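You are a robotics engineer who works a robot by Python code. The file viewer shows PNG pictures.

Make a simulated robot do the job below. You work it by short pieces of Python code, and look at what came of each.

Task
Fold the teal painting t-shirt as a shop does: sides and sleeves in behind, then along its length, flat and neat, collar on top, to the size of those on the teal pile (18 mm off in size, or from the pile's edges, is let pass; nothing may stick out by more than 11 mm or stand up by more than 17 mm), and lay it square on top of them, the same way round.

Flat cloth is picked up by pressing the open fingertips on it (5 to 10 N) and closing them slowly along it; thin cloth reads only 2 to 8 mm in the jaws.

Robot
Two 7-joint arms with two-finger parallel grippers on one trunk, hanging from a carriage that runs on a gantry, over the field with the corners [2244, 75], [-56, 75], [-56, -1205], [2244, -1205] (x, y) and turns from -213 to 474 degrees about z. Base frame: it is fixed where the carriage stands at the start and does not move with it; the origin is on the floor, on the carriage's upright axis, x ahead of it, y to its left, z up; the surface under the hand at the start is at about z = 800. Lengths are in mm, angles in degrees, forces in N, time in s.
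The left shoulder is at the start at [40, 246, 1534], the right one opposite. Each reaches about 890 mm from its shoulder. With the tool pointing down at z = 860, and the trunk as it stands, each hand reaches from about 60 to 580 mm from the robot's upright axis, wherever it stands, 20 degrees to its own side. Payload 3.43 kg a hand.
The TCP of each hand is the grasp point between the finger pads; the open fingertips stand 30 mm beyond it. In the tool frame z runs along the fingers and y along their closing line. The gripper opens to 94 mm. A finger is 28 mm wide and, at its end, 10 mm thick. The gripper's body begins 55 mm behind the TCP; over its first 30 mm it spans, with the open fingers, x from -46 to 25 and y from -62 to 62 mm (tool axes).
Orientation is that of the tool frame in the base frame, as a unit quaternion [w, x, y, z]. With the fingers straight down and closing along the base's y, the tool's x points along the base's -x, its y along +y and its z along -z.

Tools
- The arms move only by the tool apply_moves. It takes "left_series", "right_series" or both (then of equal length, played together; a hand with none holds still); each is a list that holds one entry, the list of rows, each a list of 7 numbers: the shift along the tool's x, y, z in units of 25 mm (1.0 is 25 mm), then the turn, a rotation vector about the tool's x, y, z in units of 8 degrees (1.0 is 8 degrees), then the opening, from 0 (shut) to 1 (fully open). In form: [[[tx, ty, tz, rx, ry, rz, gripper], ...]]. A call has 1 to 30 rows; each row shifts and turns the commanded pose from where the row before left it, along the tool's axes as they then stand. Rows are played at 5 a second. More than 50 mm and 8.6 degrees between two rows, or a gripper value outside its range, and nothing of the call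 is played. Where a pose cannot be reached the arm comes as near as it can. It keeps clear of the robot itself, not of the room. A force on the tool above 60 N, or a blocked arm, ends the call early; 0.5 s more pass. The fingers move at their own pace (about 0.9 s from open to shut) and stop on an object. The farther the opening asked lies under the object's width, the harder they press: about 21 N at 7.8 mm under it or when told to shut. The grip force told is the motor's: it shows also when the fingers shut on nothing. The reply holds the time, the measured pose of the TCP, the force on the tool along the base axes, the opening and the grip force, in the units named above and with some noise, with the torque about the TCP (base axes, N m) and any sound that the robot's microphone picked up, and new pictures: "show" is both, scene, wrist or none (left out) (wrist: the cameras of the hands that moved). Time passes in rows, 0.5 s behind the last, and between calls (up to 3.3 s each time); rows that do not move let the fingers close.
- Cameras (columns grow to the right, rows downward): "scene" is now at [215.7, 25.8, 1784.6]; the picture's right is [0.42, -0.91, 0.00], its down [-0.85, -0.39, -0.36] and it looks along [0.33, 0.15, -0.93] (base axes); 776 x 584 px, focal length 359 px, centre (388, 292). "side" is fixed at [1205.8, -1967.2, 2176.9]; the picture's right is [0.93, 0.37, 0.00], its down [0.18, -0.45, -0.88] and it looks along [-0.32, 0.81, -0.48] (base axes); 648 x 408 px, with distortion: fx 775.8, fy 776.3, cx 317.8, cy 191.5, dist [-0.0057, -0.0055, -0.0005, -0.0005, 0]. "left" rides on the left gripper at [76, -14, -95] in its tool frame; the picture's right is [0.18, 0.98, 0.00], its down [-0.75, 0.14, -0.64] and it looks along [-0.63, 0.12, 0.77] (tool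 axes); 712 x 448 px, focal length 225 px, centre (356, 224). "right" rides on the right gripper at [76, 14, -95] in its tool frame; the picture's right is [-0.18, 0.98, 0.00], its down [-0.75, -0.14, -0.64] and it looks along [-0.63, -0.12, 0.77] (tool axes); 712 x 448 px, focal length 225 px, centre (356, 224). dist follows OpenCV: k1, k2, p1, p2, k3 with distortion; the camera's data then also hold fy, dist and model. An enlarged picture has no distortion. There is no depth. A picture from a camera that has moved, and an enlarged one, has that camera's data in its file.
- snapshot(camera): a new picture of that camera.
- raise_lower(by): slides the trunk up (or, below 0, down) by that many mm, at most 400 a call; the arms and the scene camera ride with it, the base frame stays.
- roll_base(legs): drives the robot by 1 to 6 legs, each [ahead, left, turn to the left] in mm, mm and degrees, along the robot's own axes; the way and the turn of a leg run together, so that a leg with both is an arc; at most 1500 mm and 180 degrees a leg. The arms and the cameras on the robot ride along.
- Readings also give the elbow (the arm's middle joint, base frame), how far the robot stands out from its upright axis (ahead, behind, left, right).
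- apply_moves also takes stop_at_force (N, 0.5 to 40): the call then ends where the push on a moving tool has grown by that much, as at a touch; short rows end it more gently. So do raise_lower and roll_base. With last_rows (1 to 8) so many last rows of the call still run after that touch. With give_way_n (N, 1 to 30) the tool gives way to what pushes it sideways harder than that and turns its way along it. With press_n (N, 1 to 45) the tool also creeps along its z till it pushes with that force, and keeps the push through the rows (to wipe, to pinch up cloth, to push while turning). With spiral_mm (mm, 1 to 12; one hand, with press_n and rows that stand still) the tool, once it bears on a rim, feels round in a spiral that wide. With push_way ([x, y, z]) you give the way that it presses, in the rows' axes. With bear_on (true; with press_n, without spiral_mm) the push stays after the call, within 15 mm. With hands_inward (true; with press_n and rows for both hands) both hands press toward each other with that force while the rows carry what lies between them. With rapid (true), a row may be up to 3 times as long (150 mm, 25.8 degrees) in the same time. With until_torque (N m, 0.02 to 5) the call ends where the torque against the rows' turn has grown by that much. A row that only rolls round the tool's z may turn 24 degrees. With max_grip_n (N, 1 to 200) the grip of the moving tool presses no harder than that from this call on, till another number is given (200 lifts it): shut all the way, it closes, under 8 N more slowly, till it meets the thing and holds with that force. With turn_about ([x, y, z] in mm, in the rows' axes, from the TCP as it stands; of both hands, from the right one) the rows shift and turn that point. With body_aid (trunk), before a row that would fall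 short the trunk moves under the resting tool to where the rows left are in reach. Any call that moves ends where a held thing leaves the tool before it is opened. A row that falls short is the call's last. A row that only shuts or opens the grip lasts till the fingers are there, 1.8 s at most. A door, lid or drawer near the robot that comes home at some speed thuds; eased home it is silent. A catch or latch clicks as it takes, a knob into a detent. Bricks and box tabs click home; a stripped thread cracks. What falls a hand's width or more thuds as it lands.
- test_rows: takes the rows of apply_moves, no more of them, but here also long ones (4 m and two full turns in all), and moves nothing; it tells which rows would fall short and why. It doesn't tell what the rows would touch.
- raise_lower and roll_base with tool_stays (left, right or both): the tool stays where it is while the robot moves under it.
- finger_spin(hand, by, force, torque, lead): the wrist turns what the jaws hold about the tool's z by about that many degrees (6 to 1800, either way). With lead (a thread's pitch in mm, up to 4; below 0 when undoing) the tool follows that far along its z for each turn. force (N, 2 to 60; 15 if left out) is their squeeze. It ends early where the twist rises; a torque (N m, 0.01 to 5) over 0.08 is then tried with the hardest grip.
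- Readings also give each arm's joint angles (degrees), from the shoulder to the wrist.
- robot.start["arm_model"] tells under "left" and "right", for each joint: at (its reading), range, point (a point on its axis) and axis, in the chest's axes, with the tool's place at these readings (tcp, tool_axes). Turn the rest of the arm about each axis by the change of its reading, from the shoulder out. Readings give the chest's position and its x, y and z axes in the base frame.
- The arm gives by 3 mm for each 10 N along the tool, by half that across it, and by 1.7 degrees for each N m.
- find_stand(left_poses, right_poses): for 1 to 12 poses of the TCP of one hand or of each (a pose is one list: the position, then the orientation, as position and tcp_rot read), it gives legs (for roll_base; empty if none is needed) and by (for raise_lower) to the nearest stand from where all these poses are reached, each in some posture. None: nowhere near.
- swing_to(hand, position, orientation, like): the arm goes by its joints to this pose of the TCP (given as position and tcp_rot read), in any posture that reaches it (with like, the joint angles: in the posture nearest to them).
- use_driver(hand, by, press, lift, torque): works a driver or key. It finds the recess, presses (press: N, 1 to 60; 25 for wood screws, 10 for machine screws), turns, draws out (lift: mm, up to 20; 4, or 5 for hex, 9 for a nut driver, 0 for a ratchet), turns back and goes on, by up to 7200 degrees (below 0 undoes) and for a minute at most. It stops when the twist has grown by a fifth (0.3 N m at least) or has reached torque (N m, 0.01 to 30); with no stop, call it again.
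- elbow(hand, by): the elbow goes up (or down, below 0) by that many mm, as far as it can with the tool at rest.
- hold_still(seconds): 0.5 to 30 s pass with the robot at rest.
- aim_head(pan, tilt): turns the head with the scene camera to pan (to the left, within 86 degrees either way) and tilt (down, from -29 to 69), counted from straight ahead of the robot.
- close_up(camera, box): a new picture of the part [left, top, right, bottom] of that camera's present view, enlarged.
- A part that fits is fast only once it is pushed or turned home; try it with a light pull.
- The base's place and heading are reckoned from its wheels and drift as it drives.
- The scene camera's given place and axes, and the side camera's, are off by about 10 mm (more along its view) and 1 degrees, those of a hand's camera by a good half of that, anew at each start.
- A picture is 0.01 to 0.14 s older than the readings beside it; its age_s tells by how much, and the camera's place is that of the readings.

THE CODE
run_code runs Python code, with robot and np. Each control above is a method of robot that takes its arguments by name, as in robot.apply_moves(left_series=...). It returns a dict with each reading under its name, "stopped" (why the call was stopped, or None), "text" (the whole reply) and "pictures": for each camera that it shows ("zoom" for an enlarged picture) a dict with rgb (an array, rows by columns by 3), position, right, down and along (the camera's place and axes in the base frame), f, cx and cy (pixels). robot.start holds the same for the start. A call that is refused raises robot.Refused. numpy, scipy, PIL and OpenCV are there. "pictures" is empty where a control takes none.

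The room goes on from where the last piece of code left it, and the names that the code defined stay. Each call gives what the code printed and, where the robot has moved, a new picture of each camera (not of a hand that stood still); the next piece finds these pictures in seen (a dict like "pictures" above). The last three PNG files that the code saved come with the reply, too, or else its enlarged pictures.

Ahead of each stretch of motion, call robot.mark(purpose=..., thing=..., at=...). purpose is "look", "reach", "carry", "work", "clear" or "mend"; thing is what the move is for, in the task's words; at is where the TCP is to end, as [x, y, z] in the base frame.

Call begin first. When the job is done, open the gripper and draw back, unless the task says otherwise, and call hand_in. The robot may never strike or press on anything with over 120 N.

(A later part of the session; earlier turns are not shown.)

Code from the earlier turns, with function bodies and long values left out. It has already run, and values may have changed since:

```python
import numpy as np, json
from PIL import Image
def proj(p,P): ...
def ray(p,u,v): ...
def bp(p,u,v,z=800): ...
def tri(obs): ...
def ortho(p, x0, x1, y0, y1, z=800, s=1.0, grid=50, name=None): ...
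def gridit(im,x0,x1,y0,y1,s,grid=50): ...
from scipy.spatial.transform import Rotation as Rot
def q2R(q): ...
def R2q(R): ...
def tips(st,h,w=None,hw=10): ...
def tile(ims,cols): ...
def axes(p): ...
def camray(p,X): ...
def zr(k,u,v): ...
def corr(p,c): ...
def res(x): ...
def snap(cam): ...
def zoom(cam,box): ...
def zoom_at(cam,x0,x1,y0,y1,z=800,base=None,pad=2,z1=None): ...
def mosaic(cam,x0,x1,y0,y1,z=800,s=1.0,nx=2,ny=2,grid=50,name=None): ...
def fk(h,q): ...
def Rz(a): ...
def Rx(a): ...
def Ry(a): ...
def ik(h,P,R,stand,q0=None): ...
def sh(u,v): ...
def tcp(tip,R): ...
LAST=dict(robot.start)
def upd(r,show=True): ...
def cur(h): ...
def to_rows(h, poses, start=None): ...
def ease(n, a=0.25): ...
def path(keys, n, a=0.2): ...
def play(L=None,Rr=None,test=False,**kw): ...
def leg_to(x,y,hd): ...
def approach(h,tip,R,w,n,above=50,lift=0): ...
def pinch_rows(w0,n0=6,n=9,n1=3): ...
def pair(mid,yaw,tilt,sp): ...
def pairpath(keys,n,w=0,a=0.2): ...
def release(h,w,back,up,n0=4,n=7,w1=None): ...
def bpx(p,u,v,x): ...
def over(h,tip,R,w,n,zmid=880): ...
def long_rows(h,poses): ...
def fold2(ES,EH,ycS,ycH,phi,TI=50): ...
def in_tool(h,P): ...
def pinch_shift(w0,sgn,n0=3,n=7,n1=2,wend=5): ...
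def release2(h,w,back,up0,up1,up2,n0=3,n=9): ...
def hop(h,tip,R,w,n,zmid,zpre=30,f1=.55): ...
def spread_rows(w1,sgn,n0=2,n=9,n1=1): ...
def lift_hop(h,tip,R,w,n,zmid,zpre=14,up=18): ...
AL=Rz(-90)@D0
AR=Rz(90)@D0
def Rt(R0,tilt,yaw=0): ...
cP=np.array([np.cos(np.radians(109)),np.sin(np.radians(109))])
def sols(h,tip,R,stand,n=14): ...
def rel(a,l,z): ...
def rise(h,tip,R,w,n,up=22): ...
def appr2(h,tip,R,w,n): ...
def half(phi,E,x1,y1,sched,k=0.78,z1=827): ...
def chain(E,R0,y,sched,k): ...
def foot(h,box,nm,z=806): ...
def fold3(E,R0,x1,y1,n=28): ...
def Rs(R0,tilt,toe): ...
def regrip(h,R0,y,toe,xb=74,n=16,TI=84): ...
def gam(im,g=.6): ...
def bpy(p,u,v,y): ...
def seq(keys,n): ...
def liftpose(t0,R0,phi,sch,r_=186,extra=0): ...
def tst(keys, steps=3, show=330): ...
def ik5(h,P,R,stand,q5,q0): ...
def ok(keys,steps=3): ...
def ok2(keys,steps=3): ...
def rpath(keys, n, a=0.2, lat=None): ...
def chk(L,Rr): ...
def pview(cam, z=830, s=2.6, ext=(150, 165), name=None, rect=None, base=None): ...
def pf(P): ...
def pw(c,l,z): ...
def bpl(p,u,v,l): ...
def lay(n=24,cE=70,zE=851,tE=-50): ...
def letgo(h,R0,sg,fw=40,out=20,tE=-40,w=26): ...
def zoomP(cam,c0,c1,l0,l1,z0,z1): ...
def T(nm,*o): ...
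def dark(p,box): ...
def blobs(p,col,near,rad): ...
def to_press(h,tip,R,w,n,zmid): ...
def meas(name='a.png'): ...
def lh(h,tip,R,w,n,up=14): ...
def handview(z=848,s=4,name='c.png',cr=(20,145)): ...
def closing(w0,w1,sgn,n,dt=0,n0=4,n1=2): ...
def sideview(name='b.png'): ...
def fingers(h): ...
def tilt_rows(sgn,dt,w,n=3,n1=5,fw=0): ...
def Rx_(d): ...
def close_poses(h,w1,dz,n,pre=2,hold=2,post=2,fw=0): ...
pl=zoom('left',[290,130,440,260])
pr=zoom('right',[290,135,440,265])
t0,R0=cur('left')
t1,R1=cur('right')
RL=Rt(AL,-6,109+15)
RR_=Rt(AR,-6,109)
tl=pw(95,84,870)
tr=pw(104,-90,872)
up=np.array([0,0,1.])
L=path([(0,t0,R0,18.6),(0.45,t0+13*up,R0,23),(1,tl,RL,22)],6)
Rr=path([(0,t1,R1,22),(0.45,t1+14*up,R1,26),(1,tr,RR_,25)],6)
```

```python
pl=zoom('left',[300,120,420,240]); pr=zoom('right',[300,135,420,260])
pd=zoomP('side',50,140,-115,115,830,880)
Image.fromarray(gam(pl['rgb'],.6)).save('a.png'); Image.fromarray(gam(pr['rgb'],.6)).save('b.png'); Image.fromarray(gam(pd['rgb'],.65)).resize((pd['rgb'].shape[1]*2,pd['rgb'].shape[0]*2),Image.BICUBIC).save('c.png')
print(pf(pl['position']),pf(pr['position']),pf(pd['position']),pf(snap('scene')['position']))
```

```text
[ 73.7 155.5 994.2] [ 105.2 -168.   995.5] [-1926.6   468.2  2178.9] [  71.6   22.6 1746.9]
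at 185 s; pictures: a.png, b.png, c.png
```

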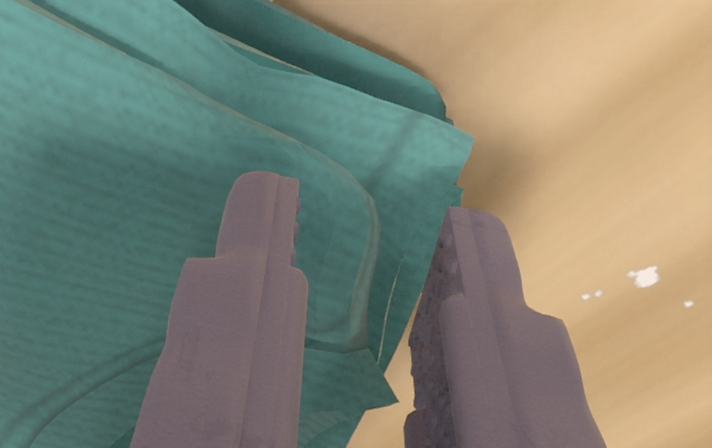

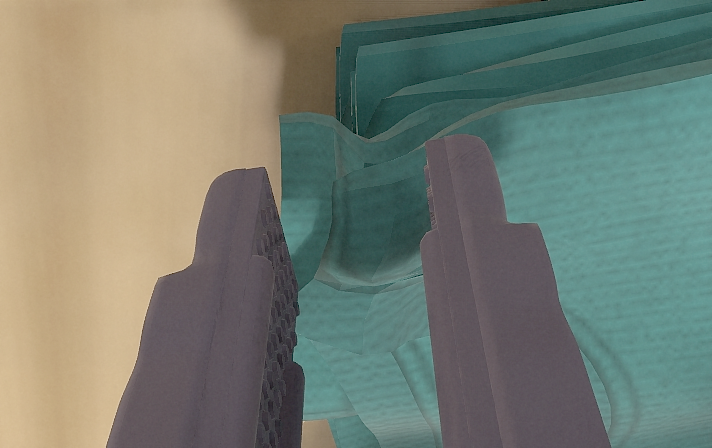

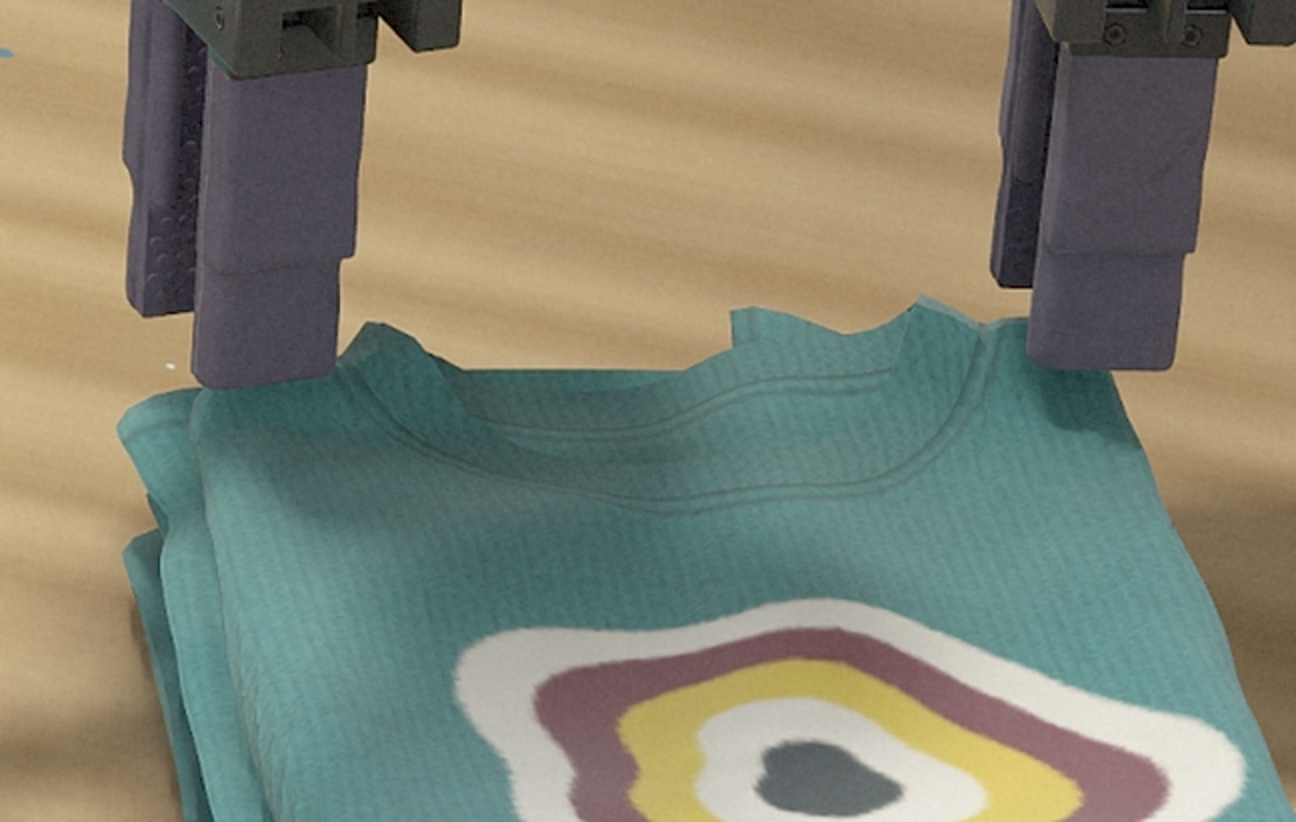

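```python
for n,o in dict(hemL=[(pl,472,137),(pd,62,208)],shL=[(pl,372,200),(pd,100,200)],tipL=[(pl,398,402),(pd,185,161)],baseL=[(pl,368,348),(pd,170,180)],baseR=[(pr,320,272),(pd,492,164)],flap=[(pr,330,422),(pd,366,155)],pileL=[(pl,440,85),(pd,62,276)]).items():
    X,e=tri(o); print(n,pf(X).round(1),np.round(e,1))
for z in (845,850,855,860,865,870):
    print(z,'R hem',pf(bp(pr,280,114,z)).round(0)[:2],'R sh',pf(bp(pr,335,182,z)).round(0)[:2],'R side',pf(bp(pr,600,95,z)).round(0)[:2],'Rtip(side)',pf(bp(pd,461,148,z)).round(0)[:2],'L bottom edge',pf(bp(pl,300,72,z)).round(0)[:2],pf(bp(pl,170,3,z)).round(0)[:2],'L top edge',pf(bp(pl,270,130,z)).round(0)[:2])
```

```text
hemL [107.8 102.5 840.6] [0.9 0.9]
shL [ 95.2  88.9 853.4] [0.1 0.1]
tipL [121.2  51.  856.3] [0.4 0.4]
baseL [109.8  58.7 854.1] [0.6 0.6]
baseR [114.1 -73.4 862.6] [0. 0.]
flap [121.8 -24.5 859.1] [1.7 1.7]
pileL [102.3  99.8 810.8] [0.1 0.1]
845 R hem [ 115. -100.] R sh [108. -83.] R side [ 51. -90.] Rtip(side) [153. -70.] L bottom edge [ 74. 101.] [ 49. 101.] L top edge [73. 88.]
850 R hem [ 115. -103.] R sh [108. -86.] R side [ 53. -92.] Rtip(side) [145. -68.] L bottom edge [ 74. 102.] [ 50. 103.] L top edge [73. 91.]
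855 R hem [ 115. -105.] R sh [107. -88.] R side [ 55. -95.] Rtip(side) [138. -66.] L bottom edge [ 74. 104.] [ 51. 104.] L top edge [73. 93.]
860 R hem [ 114. -107.] R sh [107. -91.] R side [ 57. -98.] Rtip(side) [130. -64.] L bottom edge [ 74. 106.] [ 52. 106.] L top edge [73. 95.]
865 R hem [ 114. -109.] R sh [107. -94.] R side [  58. -100.] Rtip(side) [122. -62.] L bottom edge [ 74. 108.] [ 53. 108.] L top edge [73. 97.]
870 R hem [ 114. -112.] R sh [107. -97.] R side [  60. -103.] Rtip(side) [114. -60.] L bottom edge [ 74. 110.] [ 54. 110.] L top edge [ 74. 100.]
at 185 s; pictures: none, as the robot has not moved
```

```python
a=np.radians(35); d=np.array([np.cos(a),np.sin(a)]); sv=np.array([-np.sin(a),np.cos(a)])
cl=d*126.5+sv*15
RL=Rt(AL,-6.1,109+35); RR_=Rt(AR,-8,109)
tl=pw(cl[0],cl[1],851.5); tr=pw(103,-94,852)
t0,R0=cur('left'); t1,R1=cur('right')
L=path([(0,t0,R0,23.2),(0.5,tl+13*up,RL,20),(1,tl,RL,20)],6); Rr=path([(0,t1,R1,26.4),(0.5,tr+15*up,RR_,20),(1,tr,RR_,20)],6)
print(cl,chk(L,Rr))
robot.mark(purpose='mend',thing='teal painting t-shirt',at=[float(x) for x in tcp(tl,RL)])
r=play(L,Rr)
for h in ('left','right'): print(h,fingers(h),LAST[h+'_wrist_force'],LAST[h+'_grip_width'],LAST[h+'_finger_force'])
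L=close_poses('left',10.5,3.2,3,pre=1,hold=6,post=2,fw=0); Rr=close_poses('right',13.5,4.2,2,pre=1,hold=7,post=2,fw=0.5)
r=play(L,Rr,press_n=9)
for h in ('left','right'): print(h,fingers(h),LAST[h+'_wrist_force'],LAST[h+'_grip_width'],LAST[h+'_finger_force'])
im,p=pview('scene',855,ext=(150,165),s=2.4,name='a.png',rect=(-100,94,-125,119))
sideview()
pl=zoom('left',[300,120,420,240]); pr=zoom('right',[300,135,420,260])
Image.fromarray(np.hstack([gam(pl['rgb'],.6),gam(pr['rgb'],.6)])).save('c.png')
```

```text
[95.01908706 84.84469986] ok
stopped: None | base [1070.9, -129.2, 108.9] chest [1070.6, -130.7, 1511.3]
  left tip [910.1  66.4 852.1] z [ 0.09 -0.06 -0.99] y [-0.8   0.59 -0.11] F [0.4, -0.4, 1.3] w 20.5 gf 0.0 q [-20.9, -8.2, -23.7, 93.2, 46.8, -76.0, -80.6] el [912.0, -241.0, 1189.0]
  right tip [1075.9  132.2  851.7] z [ 0.04 -0.13 -0.99] y [ 0.32 -0.94  0.13] F [-0.2, 0.0, 3.2] w 20.5 gf 0.1 q [-16.0, 0.2, -31.0, 91.8, 35.4, -83.2, -94.4] el [1298.0, -81.0, 1178.0]
left (array([107.6,  92.8, 850.4]), array([ 82.6,  75.6, 853.7])) [0.4, -0.4, 1.3] 20.5 0.0
right (array([118.5, -94. , 849.6]), array([ 88.2, -93.9, 853.7])) [-0.2, 0.0, 3.2] 20.5 0.1
stopped: None | base [1070.9, -129.3, 108.9] chest [1071.0, -130.9, 1511.3]
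  left tip [909.   68.  846.4] z [ 0.13 -0.1  -0.99] y [-0.79  0.59 -0.16] F [2.3, -2.5, 8.1] w 11.8 gf 2.0 q [-19.5, -9.6, -20.4, 91.1, 44.1, -78.4, -81.2] el [916.0, -230.0, 1188.0]
  right tip [1075.5  133.5  846.9] z [ 0.06 -0.17 -0.98] y [ 0.32 -0.93  0.18] F [2.9, -3.9, 8.9] w 12.7 gf 2.5 q [-14.2, -1.1, -29.4, 89.0, 34.0, -85.4, -94.8] el [1288.0, -73.0, 1177.0]
left (array([105.8,  90.9, 844.6]), array([ 88.1,  78.7, 848.2])) [2.3, -2.5, 8.1] 11.8 2.0
right (array([115.8, -94. , 844.8]), array([ 93.5, -94. , 849. ])) [2.9, -3.9, 8.9] 12.7 2.5
at 189 s; pictures: scene, right, left, side, a.png, b.png, c.png
```

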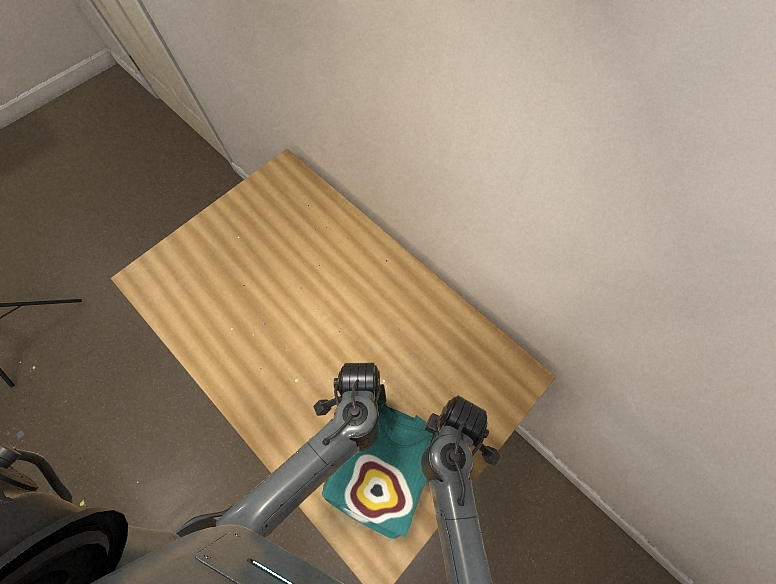

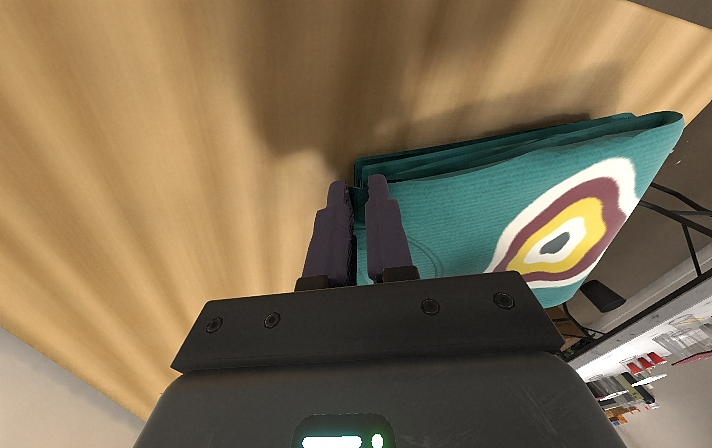

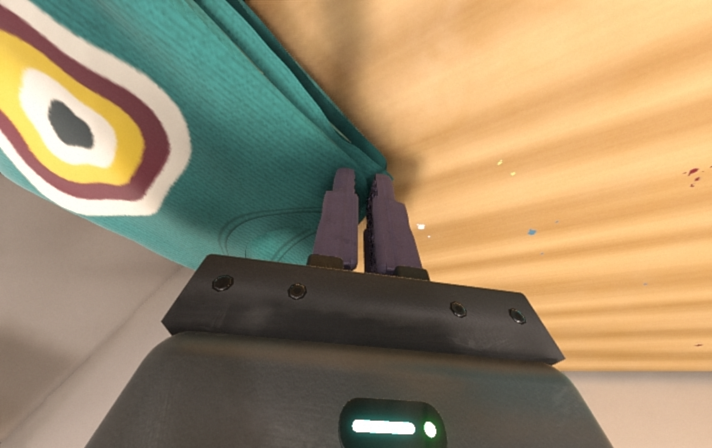

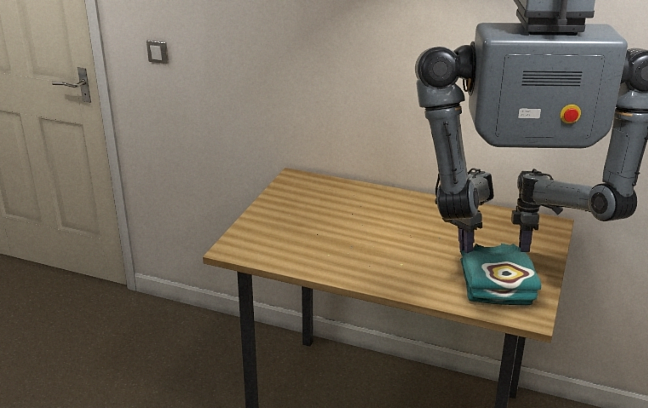

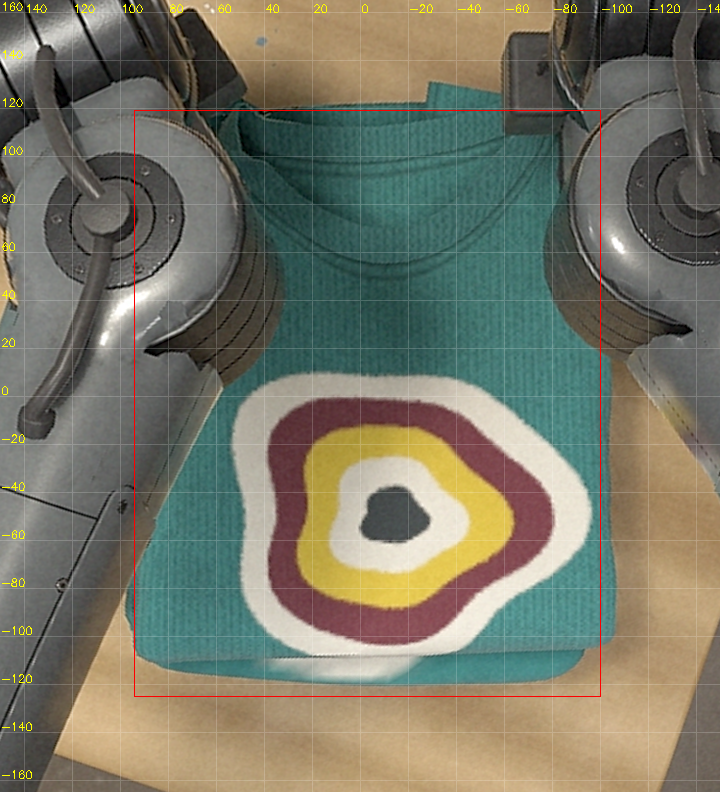

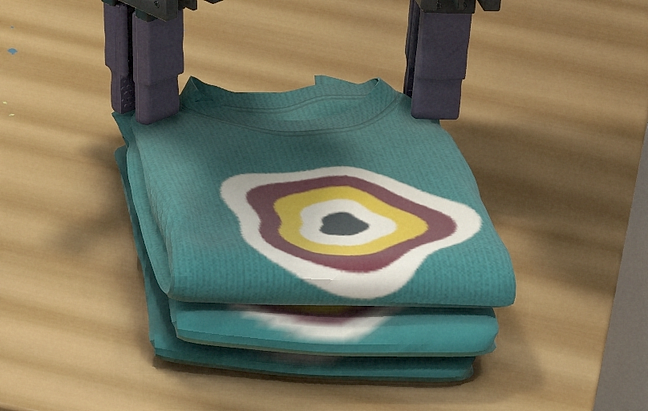

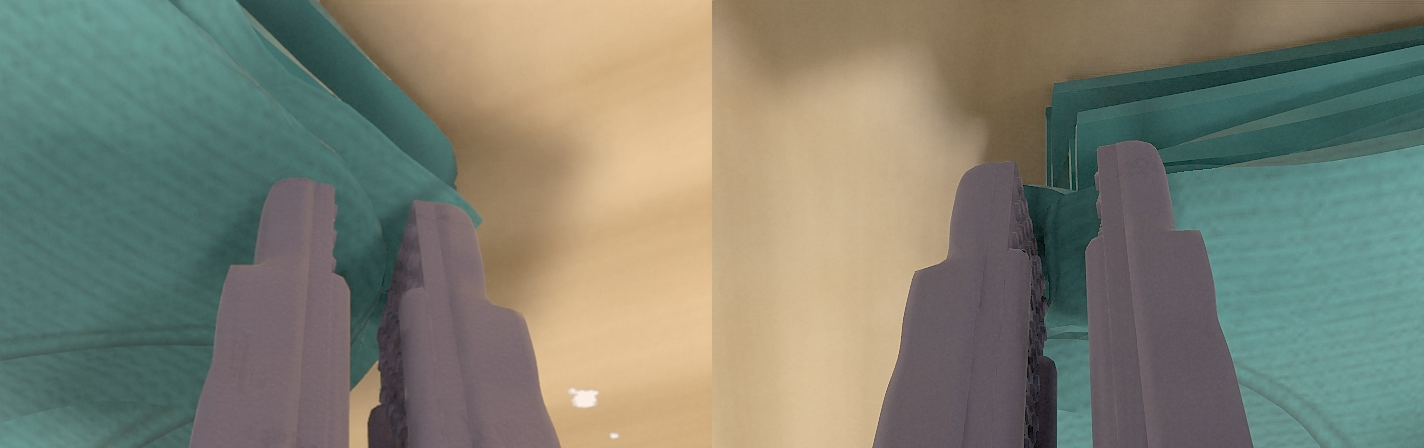

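```python
t0,R0=cur('left'); t1,R1=cur('right')
RL=Rt(AL,0,109); RR_=Rt(AR,0,109)
tl=pw(95,79,892); tr=pw(99,-84,892)
L=path([(0,t0,R0,11.8),(0.2,t0+7*up,R0,16),(0.5,t0+26*up,R0,16),(1,tl,RL,16)],9); Rr=path([(0,t1,R1,12.7),(0.2,t1+7*up,R1,16),(0.5,t1+26*up,R1,16),(1,tr,RR_,16)],9)
print(chk(L,Rr))
robot.mark(purpose='mend',thing='teal painting t-shirt',at=[float(x) for x in tcp(pw(-78,79,892),RL)])
r=play(L,Rr)
handview(850,4,'c.png')
pl=zoom('left',[310,160,430,260]); pr=zoom('right',[290,160,410,260])
r=upd(robot.roll_base(legs=[[-172,0,0]]))
for h in ('left','right'): print(h,pf(cur(h)[0]).round(1),LAST[h+'_wrist_force'])
im,p=pview('scene',855,ext=(150,165),s=2.4,name='a.png',rect=(-100,94,-125,119))
sideview()
```

```text
ok
Traceback (most recent call last):
  File "code83", line 7, in <module>
    r=play(L,Rr)
  File "code8", line 35, in play
    if L is not None: a['left_series']=[to_rows('left',L)]
                                        ~~~~~~~^^^^^^^^^^
  File "code8", line 22, in to_rows
    assert np.linalg.norm(t)<=50 and np.linalg.norm(rv)<=8.6,(np.linalg.norm(t),np.linalg.norm(rv))
           ^^^^^^^^^^^^^^^^^^^^^^^^^^^^^^^^^^^^^^^^^^^^^^^^^
AssertionError: (np.float64(6.859571194859319), np.float64(9.89824069369669))
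at 189 s; pictures: scene, side
```

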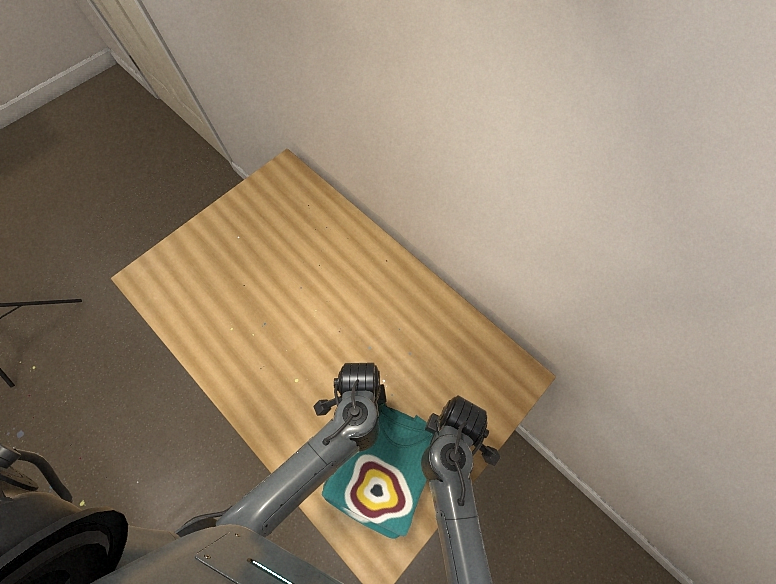

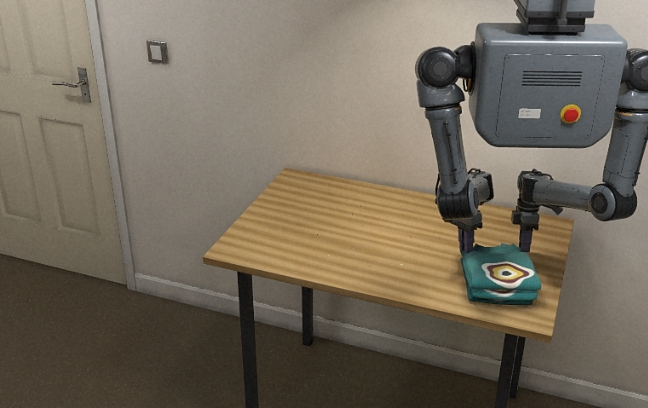

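```python
L=path([(0,t0,R0,11.8),(0.15,t0+7*up,R0,16),(0.35,t0+24*up,R0,16),(1,tl,RL,16)],12); Rr=path([(0,t1,R1,12.7),(0.15,t1+7*up,R1,16),(0.35,t1+24*up,R1,16),(1,tr,RR_,16)],12)
print(chk(L,Rr))
r=play(L,Rr)
handview(850,4,'c.png')
pl=zoom('left',[300,170,440,270]); pr=zoom('right',[280,170,420,270])
Image.fromarray(np.hstack([gam(pl['rgb'],.6),gam(pr['rgb'],.6)])).save('a.png')
pd=zoomP('side',50,140,-115,115,830,880); Image.fromarray(gam(pd['rgb'],.65)).resize((pd['rgb'].shape[1]*2,pd['rgb'].shape[0]*2),Image.BICUBIC).save('b.png')
```

```text
ok
stopped: None | base [1070.9, -129.2, 108.9] chest [1070.7, -130.7, 1511.2]
  left tip [913.3  67.8 889. ] z [-0.  0. -1.] y [-0.33  0.94  0.  ] F [-1.0, 0.7, -0.1] w 15.5 gf 0.0 q [-17.5, 9.1, -42.1, 102.7, 40.5, -81.6, -87.4] el [820.0, -259.0, 1182.0]
  right tip [1067.6  126.3  889.1] z [ 0.  0. -1.] y [ 0.33 -0.94 -0.  ] F [0.2, 1.8, 1.1] w 15.8 gf 0.2 q [-16.8, 8.6, -41.9, 102.0, 39.9, -82.1, -87.3] el [1343.0, -74.0, 1181.0]
at 192 s; pictures: scene, right, left, side, c.png, a.png, b.png
```

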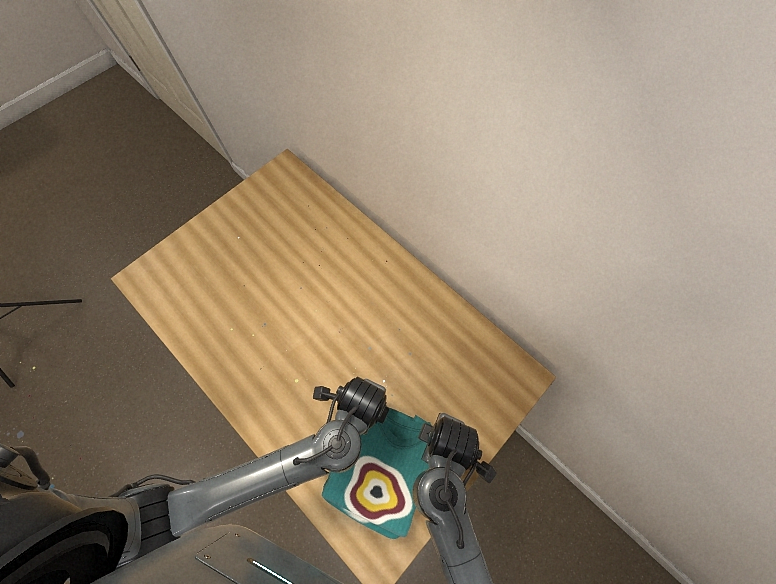

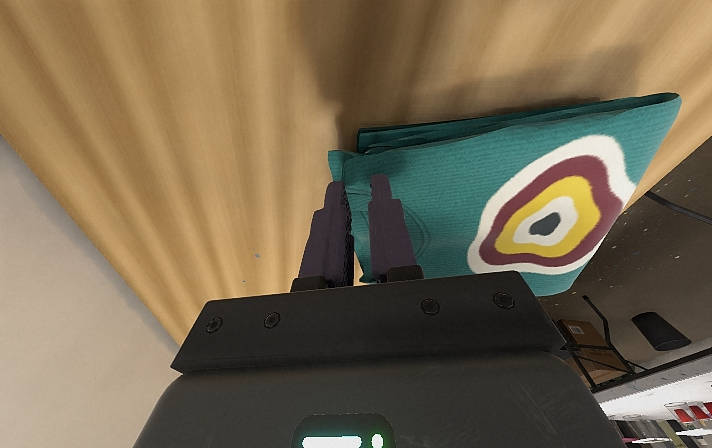

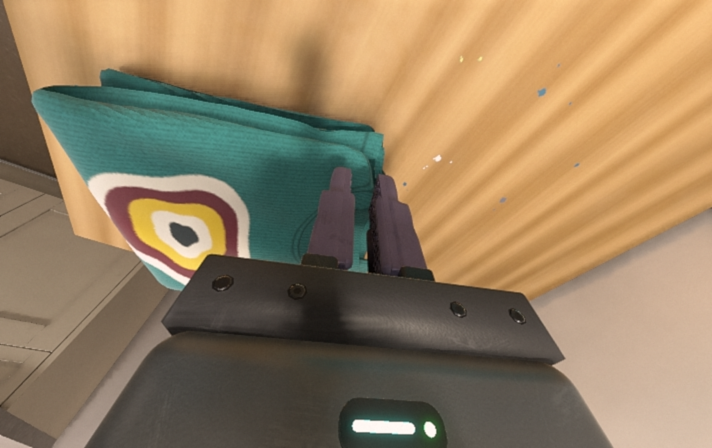

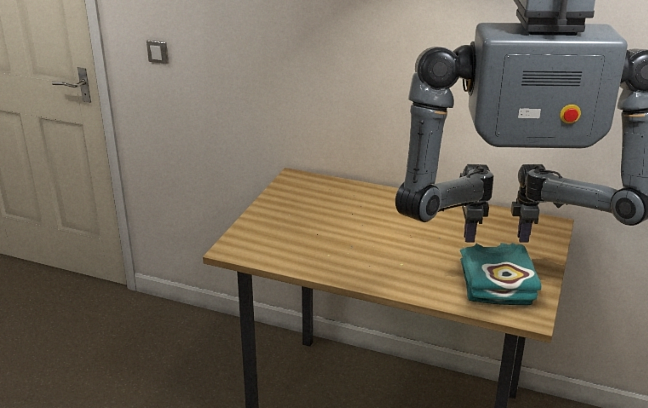

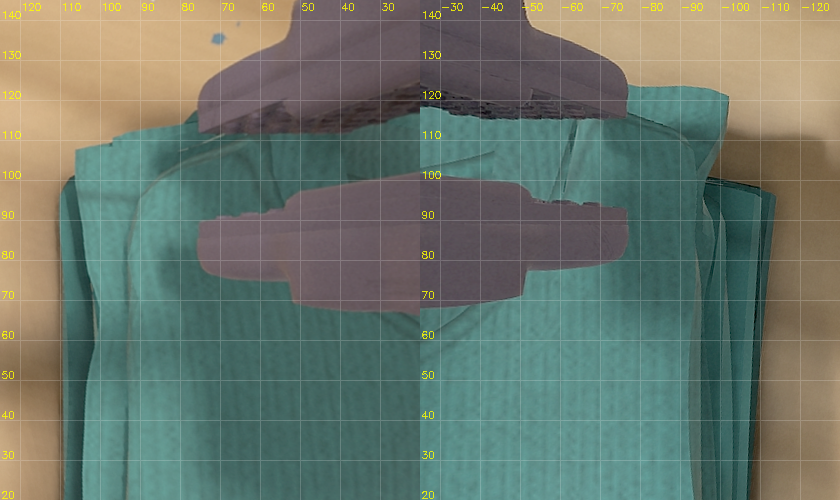

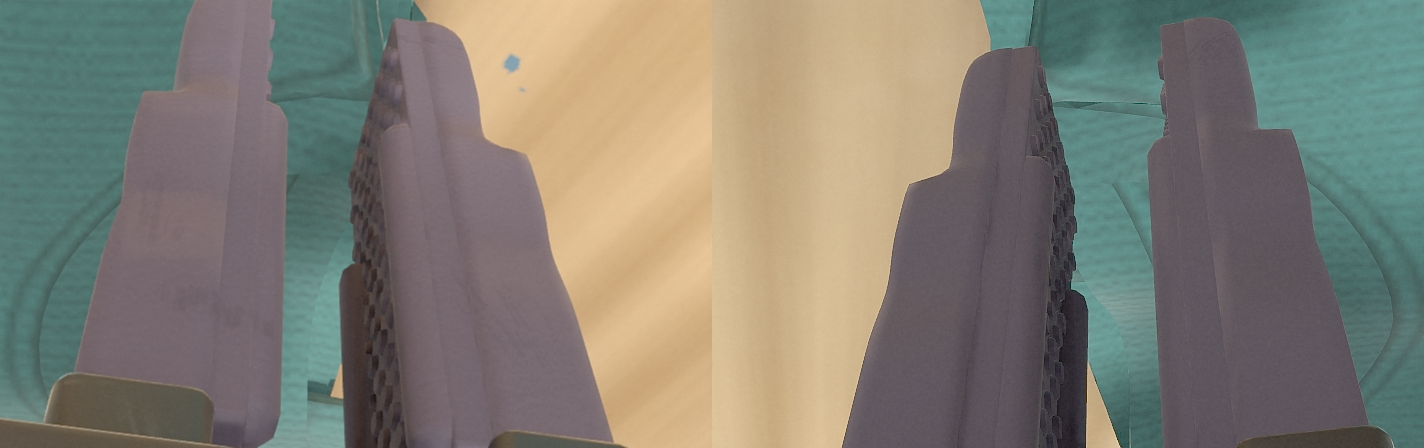

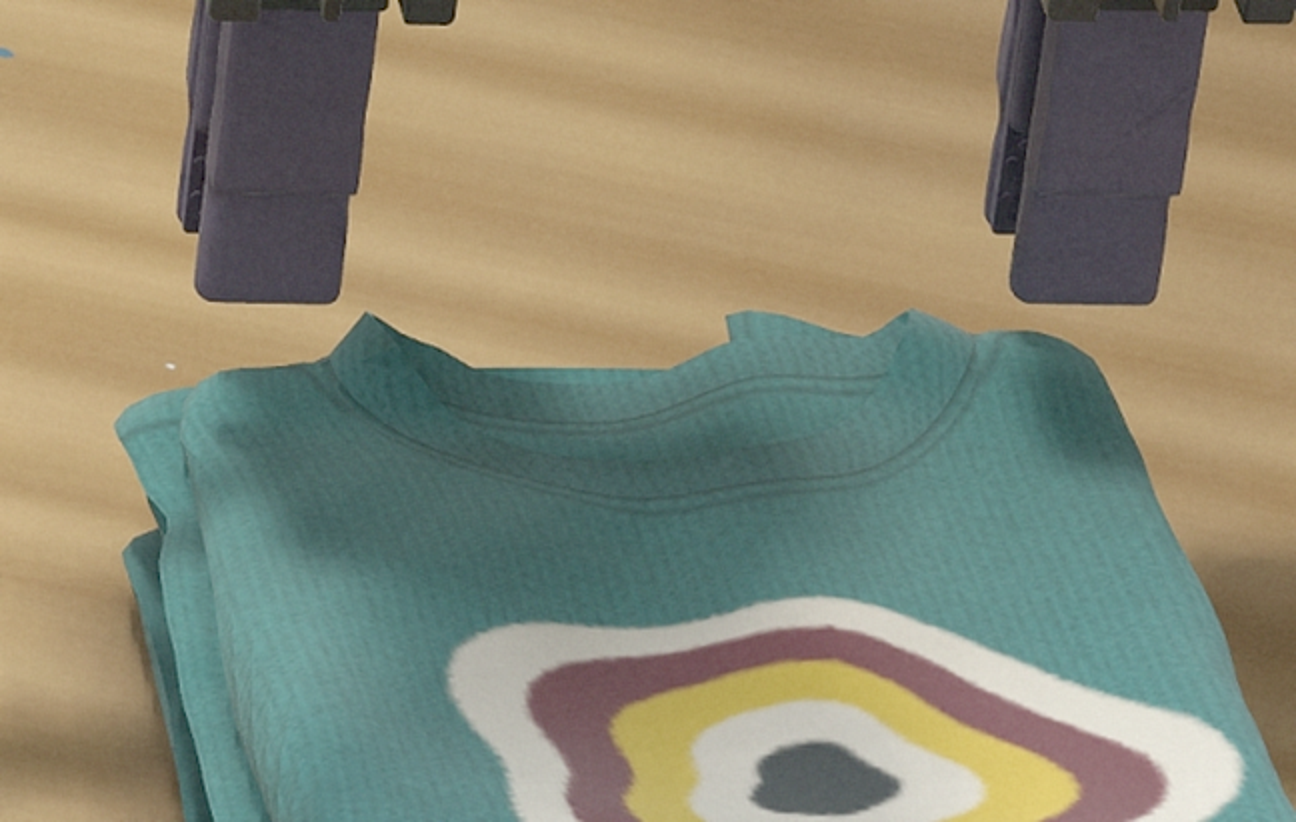

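```python
robot.mark(purpose='mend',thing='teal painting t-shirt',at=[float(x) for x in tcp(pw(-76,79,889),RL)])
r=upd(robot.roll_base(legs=[[-172,0,0]]))
for h in ('left','right'): print(h,pf(cur(h)[0]).round(1),LAST[h+'_wrist_force'])
im,p=pview('scene',855,ext=(150,165),s=2.4,name='a.png',rect=(-100,94,-125,119))
sideview(); handview(850,4,'c.png',cr=(-140,-15))
```

```text
stopped: None | base [1129.5, -293.1, 109.0] chest [1126.1, -291.3, 1511.2]
  left tip [968.9 -92.2 888.9] z [-0.  0. -1.] y [-0.33  0.94  0.  ] F [-0.4, 1.0, 0.9] w 15.5 gf 0.0 q [-17.5, 9.1, -42.1, 102.7, 40.5, -81.6, -87.4] el [875.0, -419.0, 1182.0]
  right tip [1123.5  -34.1  889. ] z [ 0.  0. -1.] y [ 0.33 -0.95 -0.  ] F [1.8, -0.7, 0.0] w 15.8 gf 0.1 q [-16.8, 8.6, -41.9, 102.0, 39.9, -82.1, -87.3] el [1399.0, -235.0, 1181.0]
left [-74.   80.2 888.9] [-0.4, 1.0, 0.9]
right [-69.4 -84.9 889. ] [1.8, -0.7, 0.0]
at 194 s; pictures: scene, right, left, side, a.png, b.png, c.png
```

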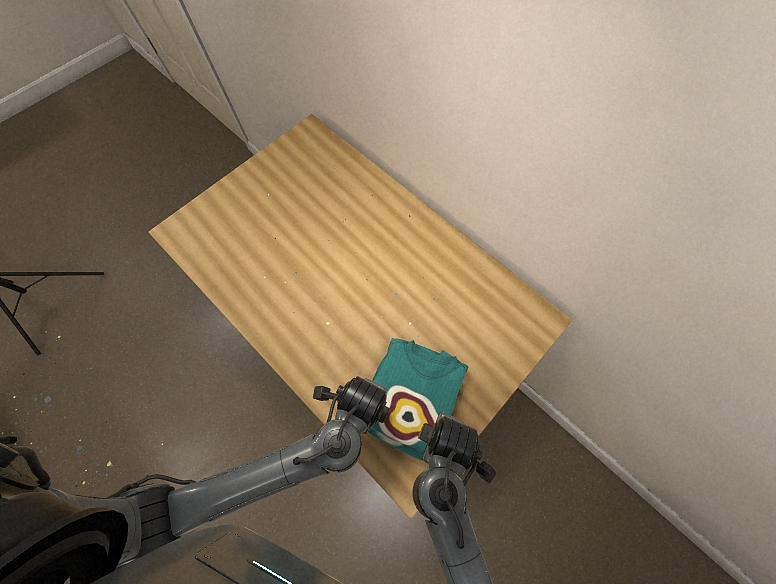

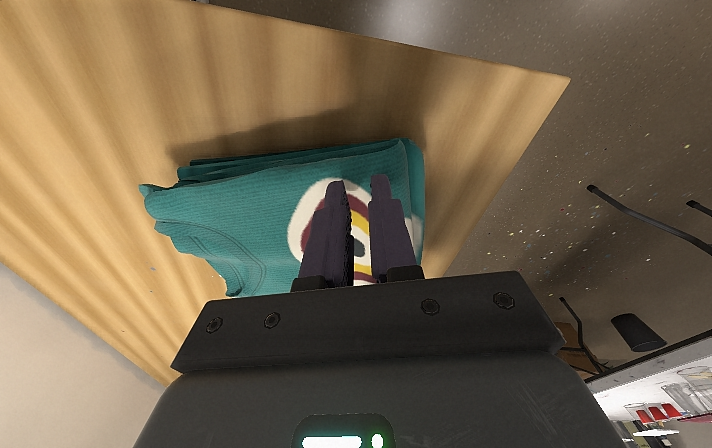

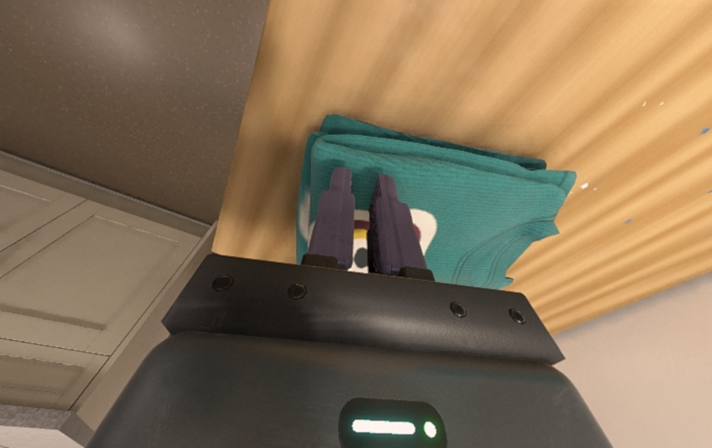

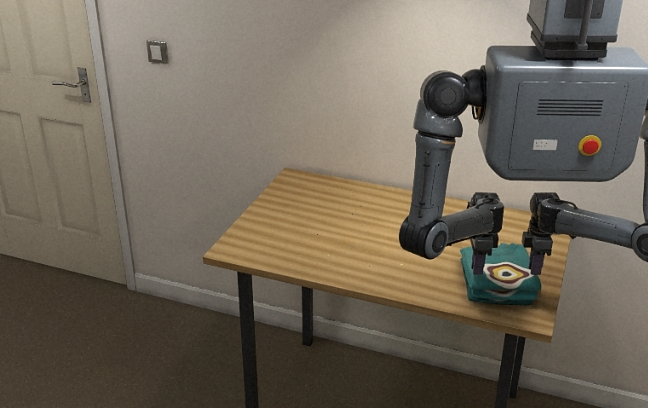

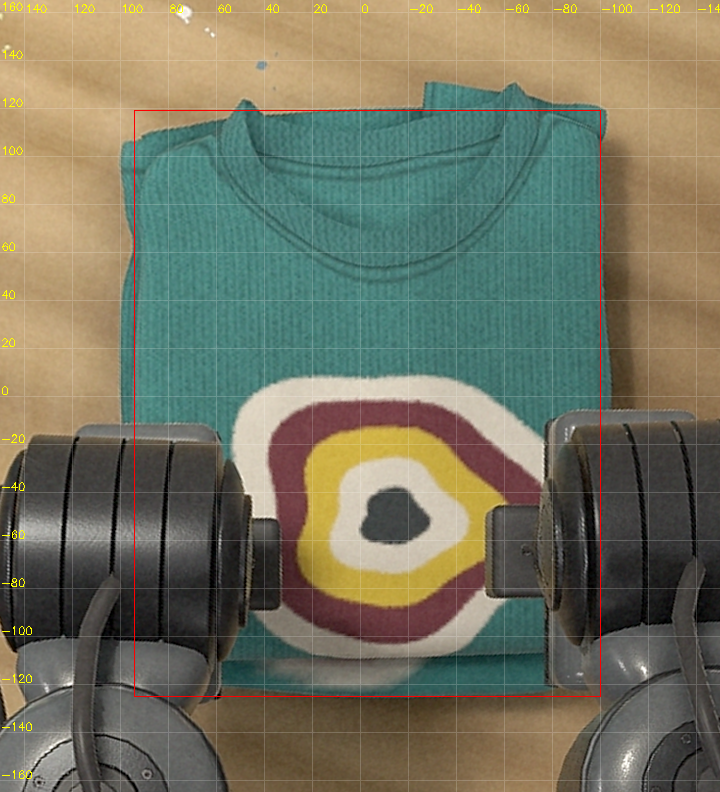

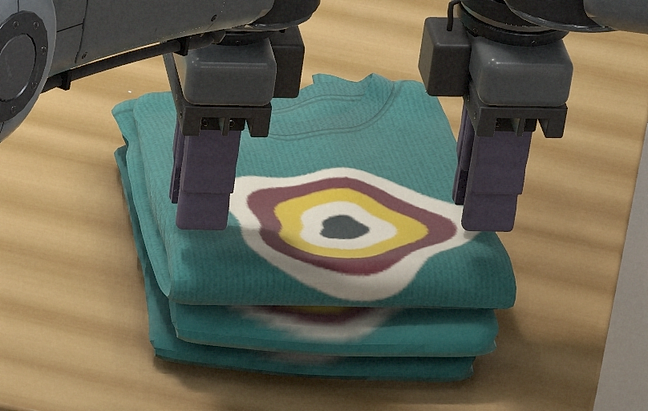

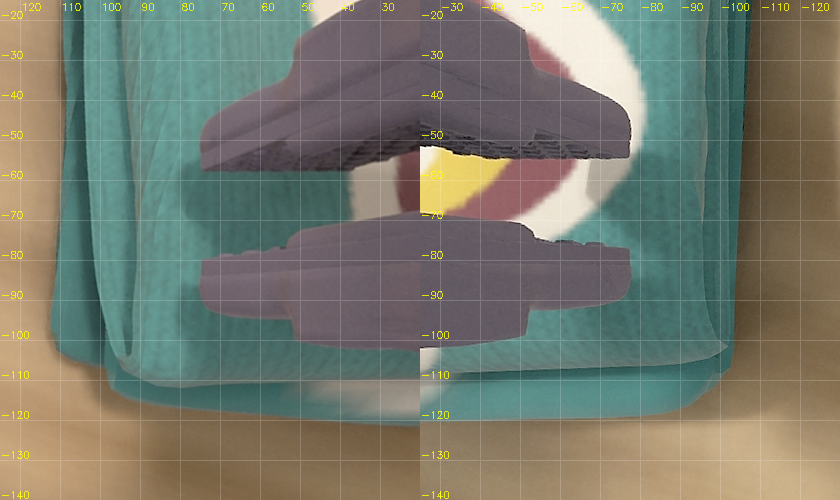

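```python
t0,R0=cur('left'); t1,R1=cur('right')
tl=pw(-79,80.5,857); tr=pw(-74,-85,857)
L=path([(0,t0,R0,15.5),(1,tl,R0,15.5)],4); Rr=path([(0,t1,R1,15.8),(1,tr,R1,15.8)],4)
print(chk(L,Rr))
robot.mark(purpose='mend',thing='teal painting t-shirt',at=[float(x) for x in tcp(pw(-92,80.5,850),R0)])
r=play(L,Rr)
def drag(dc,sgn,n,w,n0=0,n1=1): return [[0,0,0,0,0,0,w/94]]*n0+[[0,float(sgn*dc/n/25),0,0,0,0,w/94]]*n+[[0,0,0,0,0,0,w/94]]*n1
r=upd(robot.apply_moves(left_series=[drag(-6,1,3,15.5,6)],right_series=[drag(-7,-1,3,15.8,6)],press_n=7,bear_on=True))
for h in ('left','right'): print(h,pf(cur(h)[0]).round(1),LAST[h+'_wrist_force'])
im,p=pview('scene',855,ext=(150,165),s=2.4,name='a.png',rect=(-100,94,-125,119))
sideview(); handview(850,4,'c.png',cr=(-140,-15))
```

```text
ok
stopped: None | base [1129.7, -293.5, 109.0] chest [1126.3, -291.6, 1511.3]
  left tip [970.6 -97.1 857.2] z [-0.  0. -1.] y [-0.33  0.94  0.  ] F [-1.4, 1.4, 2.1] w 15.5 gf 0.0 q [-20.0, 4.8, -36.8, 97.2, 35.6, -75.5, -88.3] el [901.0, -425.0, 1184.0]
  right tip [1125.2  -39.   856.8] z [ 0.  0. -1.] y [ 0.33 -0.95  0.  ] F [0.5, 0.2, 2.5] w 15.8 gf 0.2 q [-19.2, 4.4, -36.8, 96.4, 35.2, -75.9, -88.2] el [1381.0, -255.0, 1183.0]
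stopped: None | base [1129.7, -293.5, 109.0] chest [1126.1, -291.2, 1511.3]
  left tip [ 971.7 -100.   850.6] z [-0.    0.01 -1.  ] y [-0.33  0.94  0.01] F [-1.2, 2.5, 6.9] w 15.2 gf 0.1 q [-20.8, 4.2, -36.0, 96.3, 34.5, -73.8, -88.0] el [906.0, -428.0, 1185.0]
  right tip [1126.5  -44.1  851. ] z [-0.  0. -1.] y [ 0.33 -0.95 -0.  ] F [0.2, 2.3, 3.4] w 15.8 gf 0.0 q [-20.1, 4.1, -36.4, 95.8, 34.5, -74.4, -87.9] el [1381.0, -260.0, 1184.0]
left [-82.3  80.2 850.6] [-1.2, 2.5, 6.9]
right [-79.8 -84.4 851. ] [0.2, 2.3, 3.4]
at 197 s; pictures: scene, right, left, side, a.png, b.png, c.png
```

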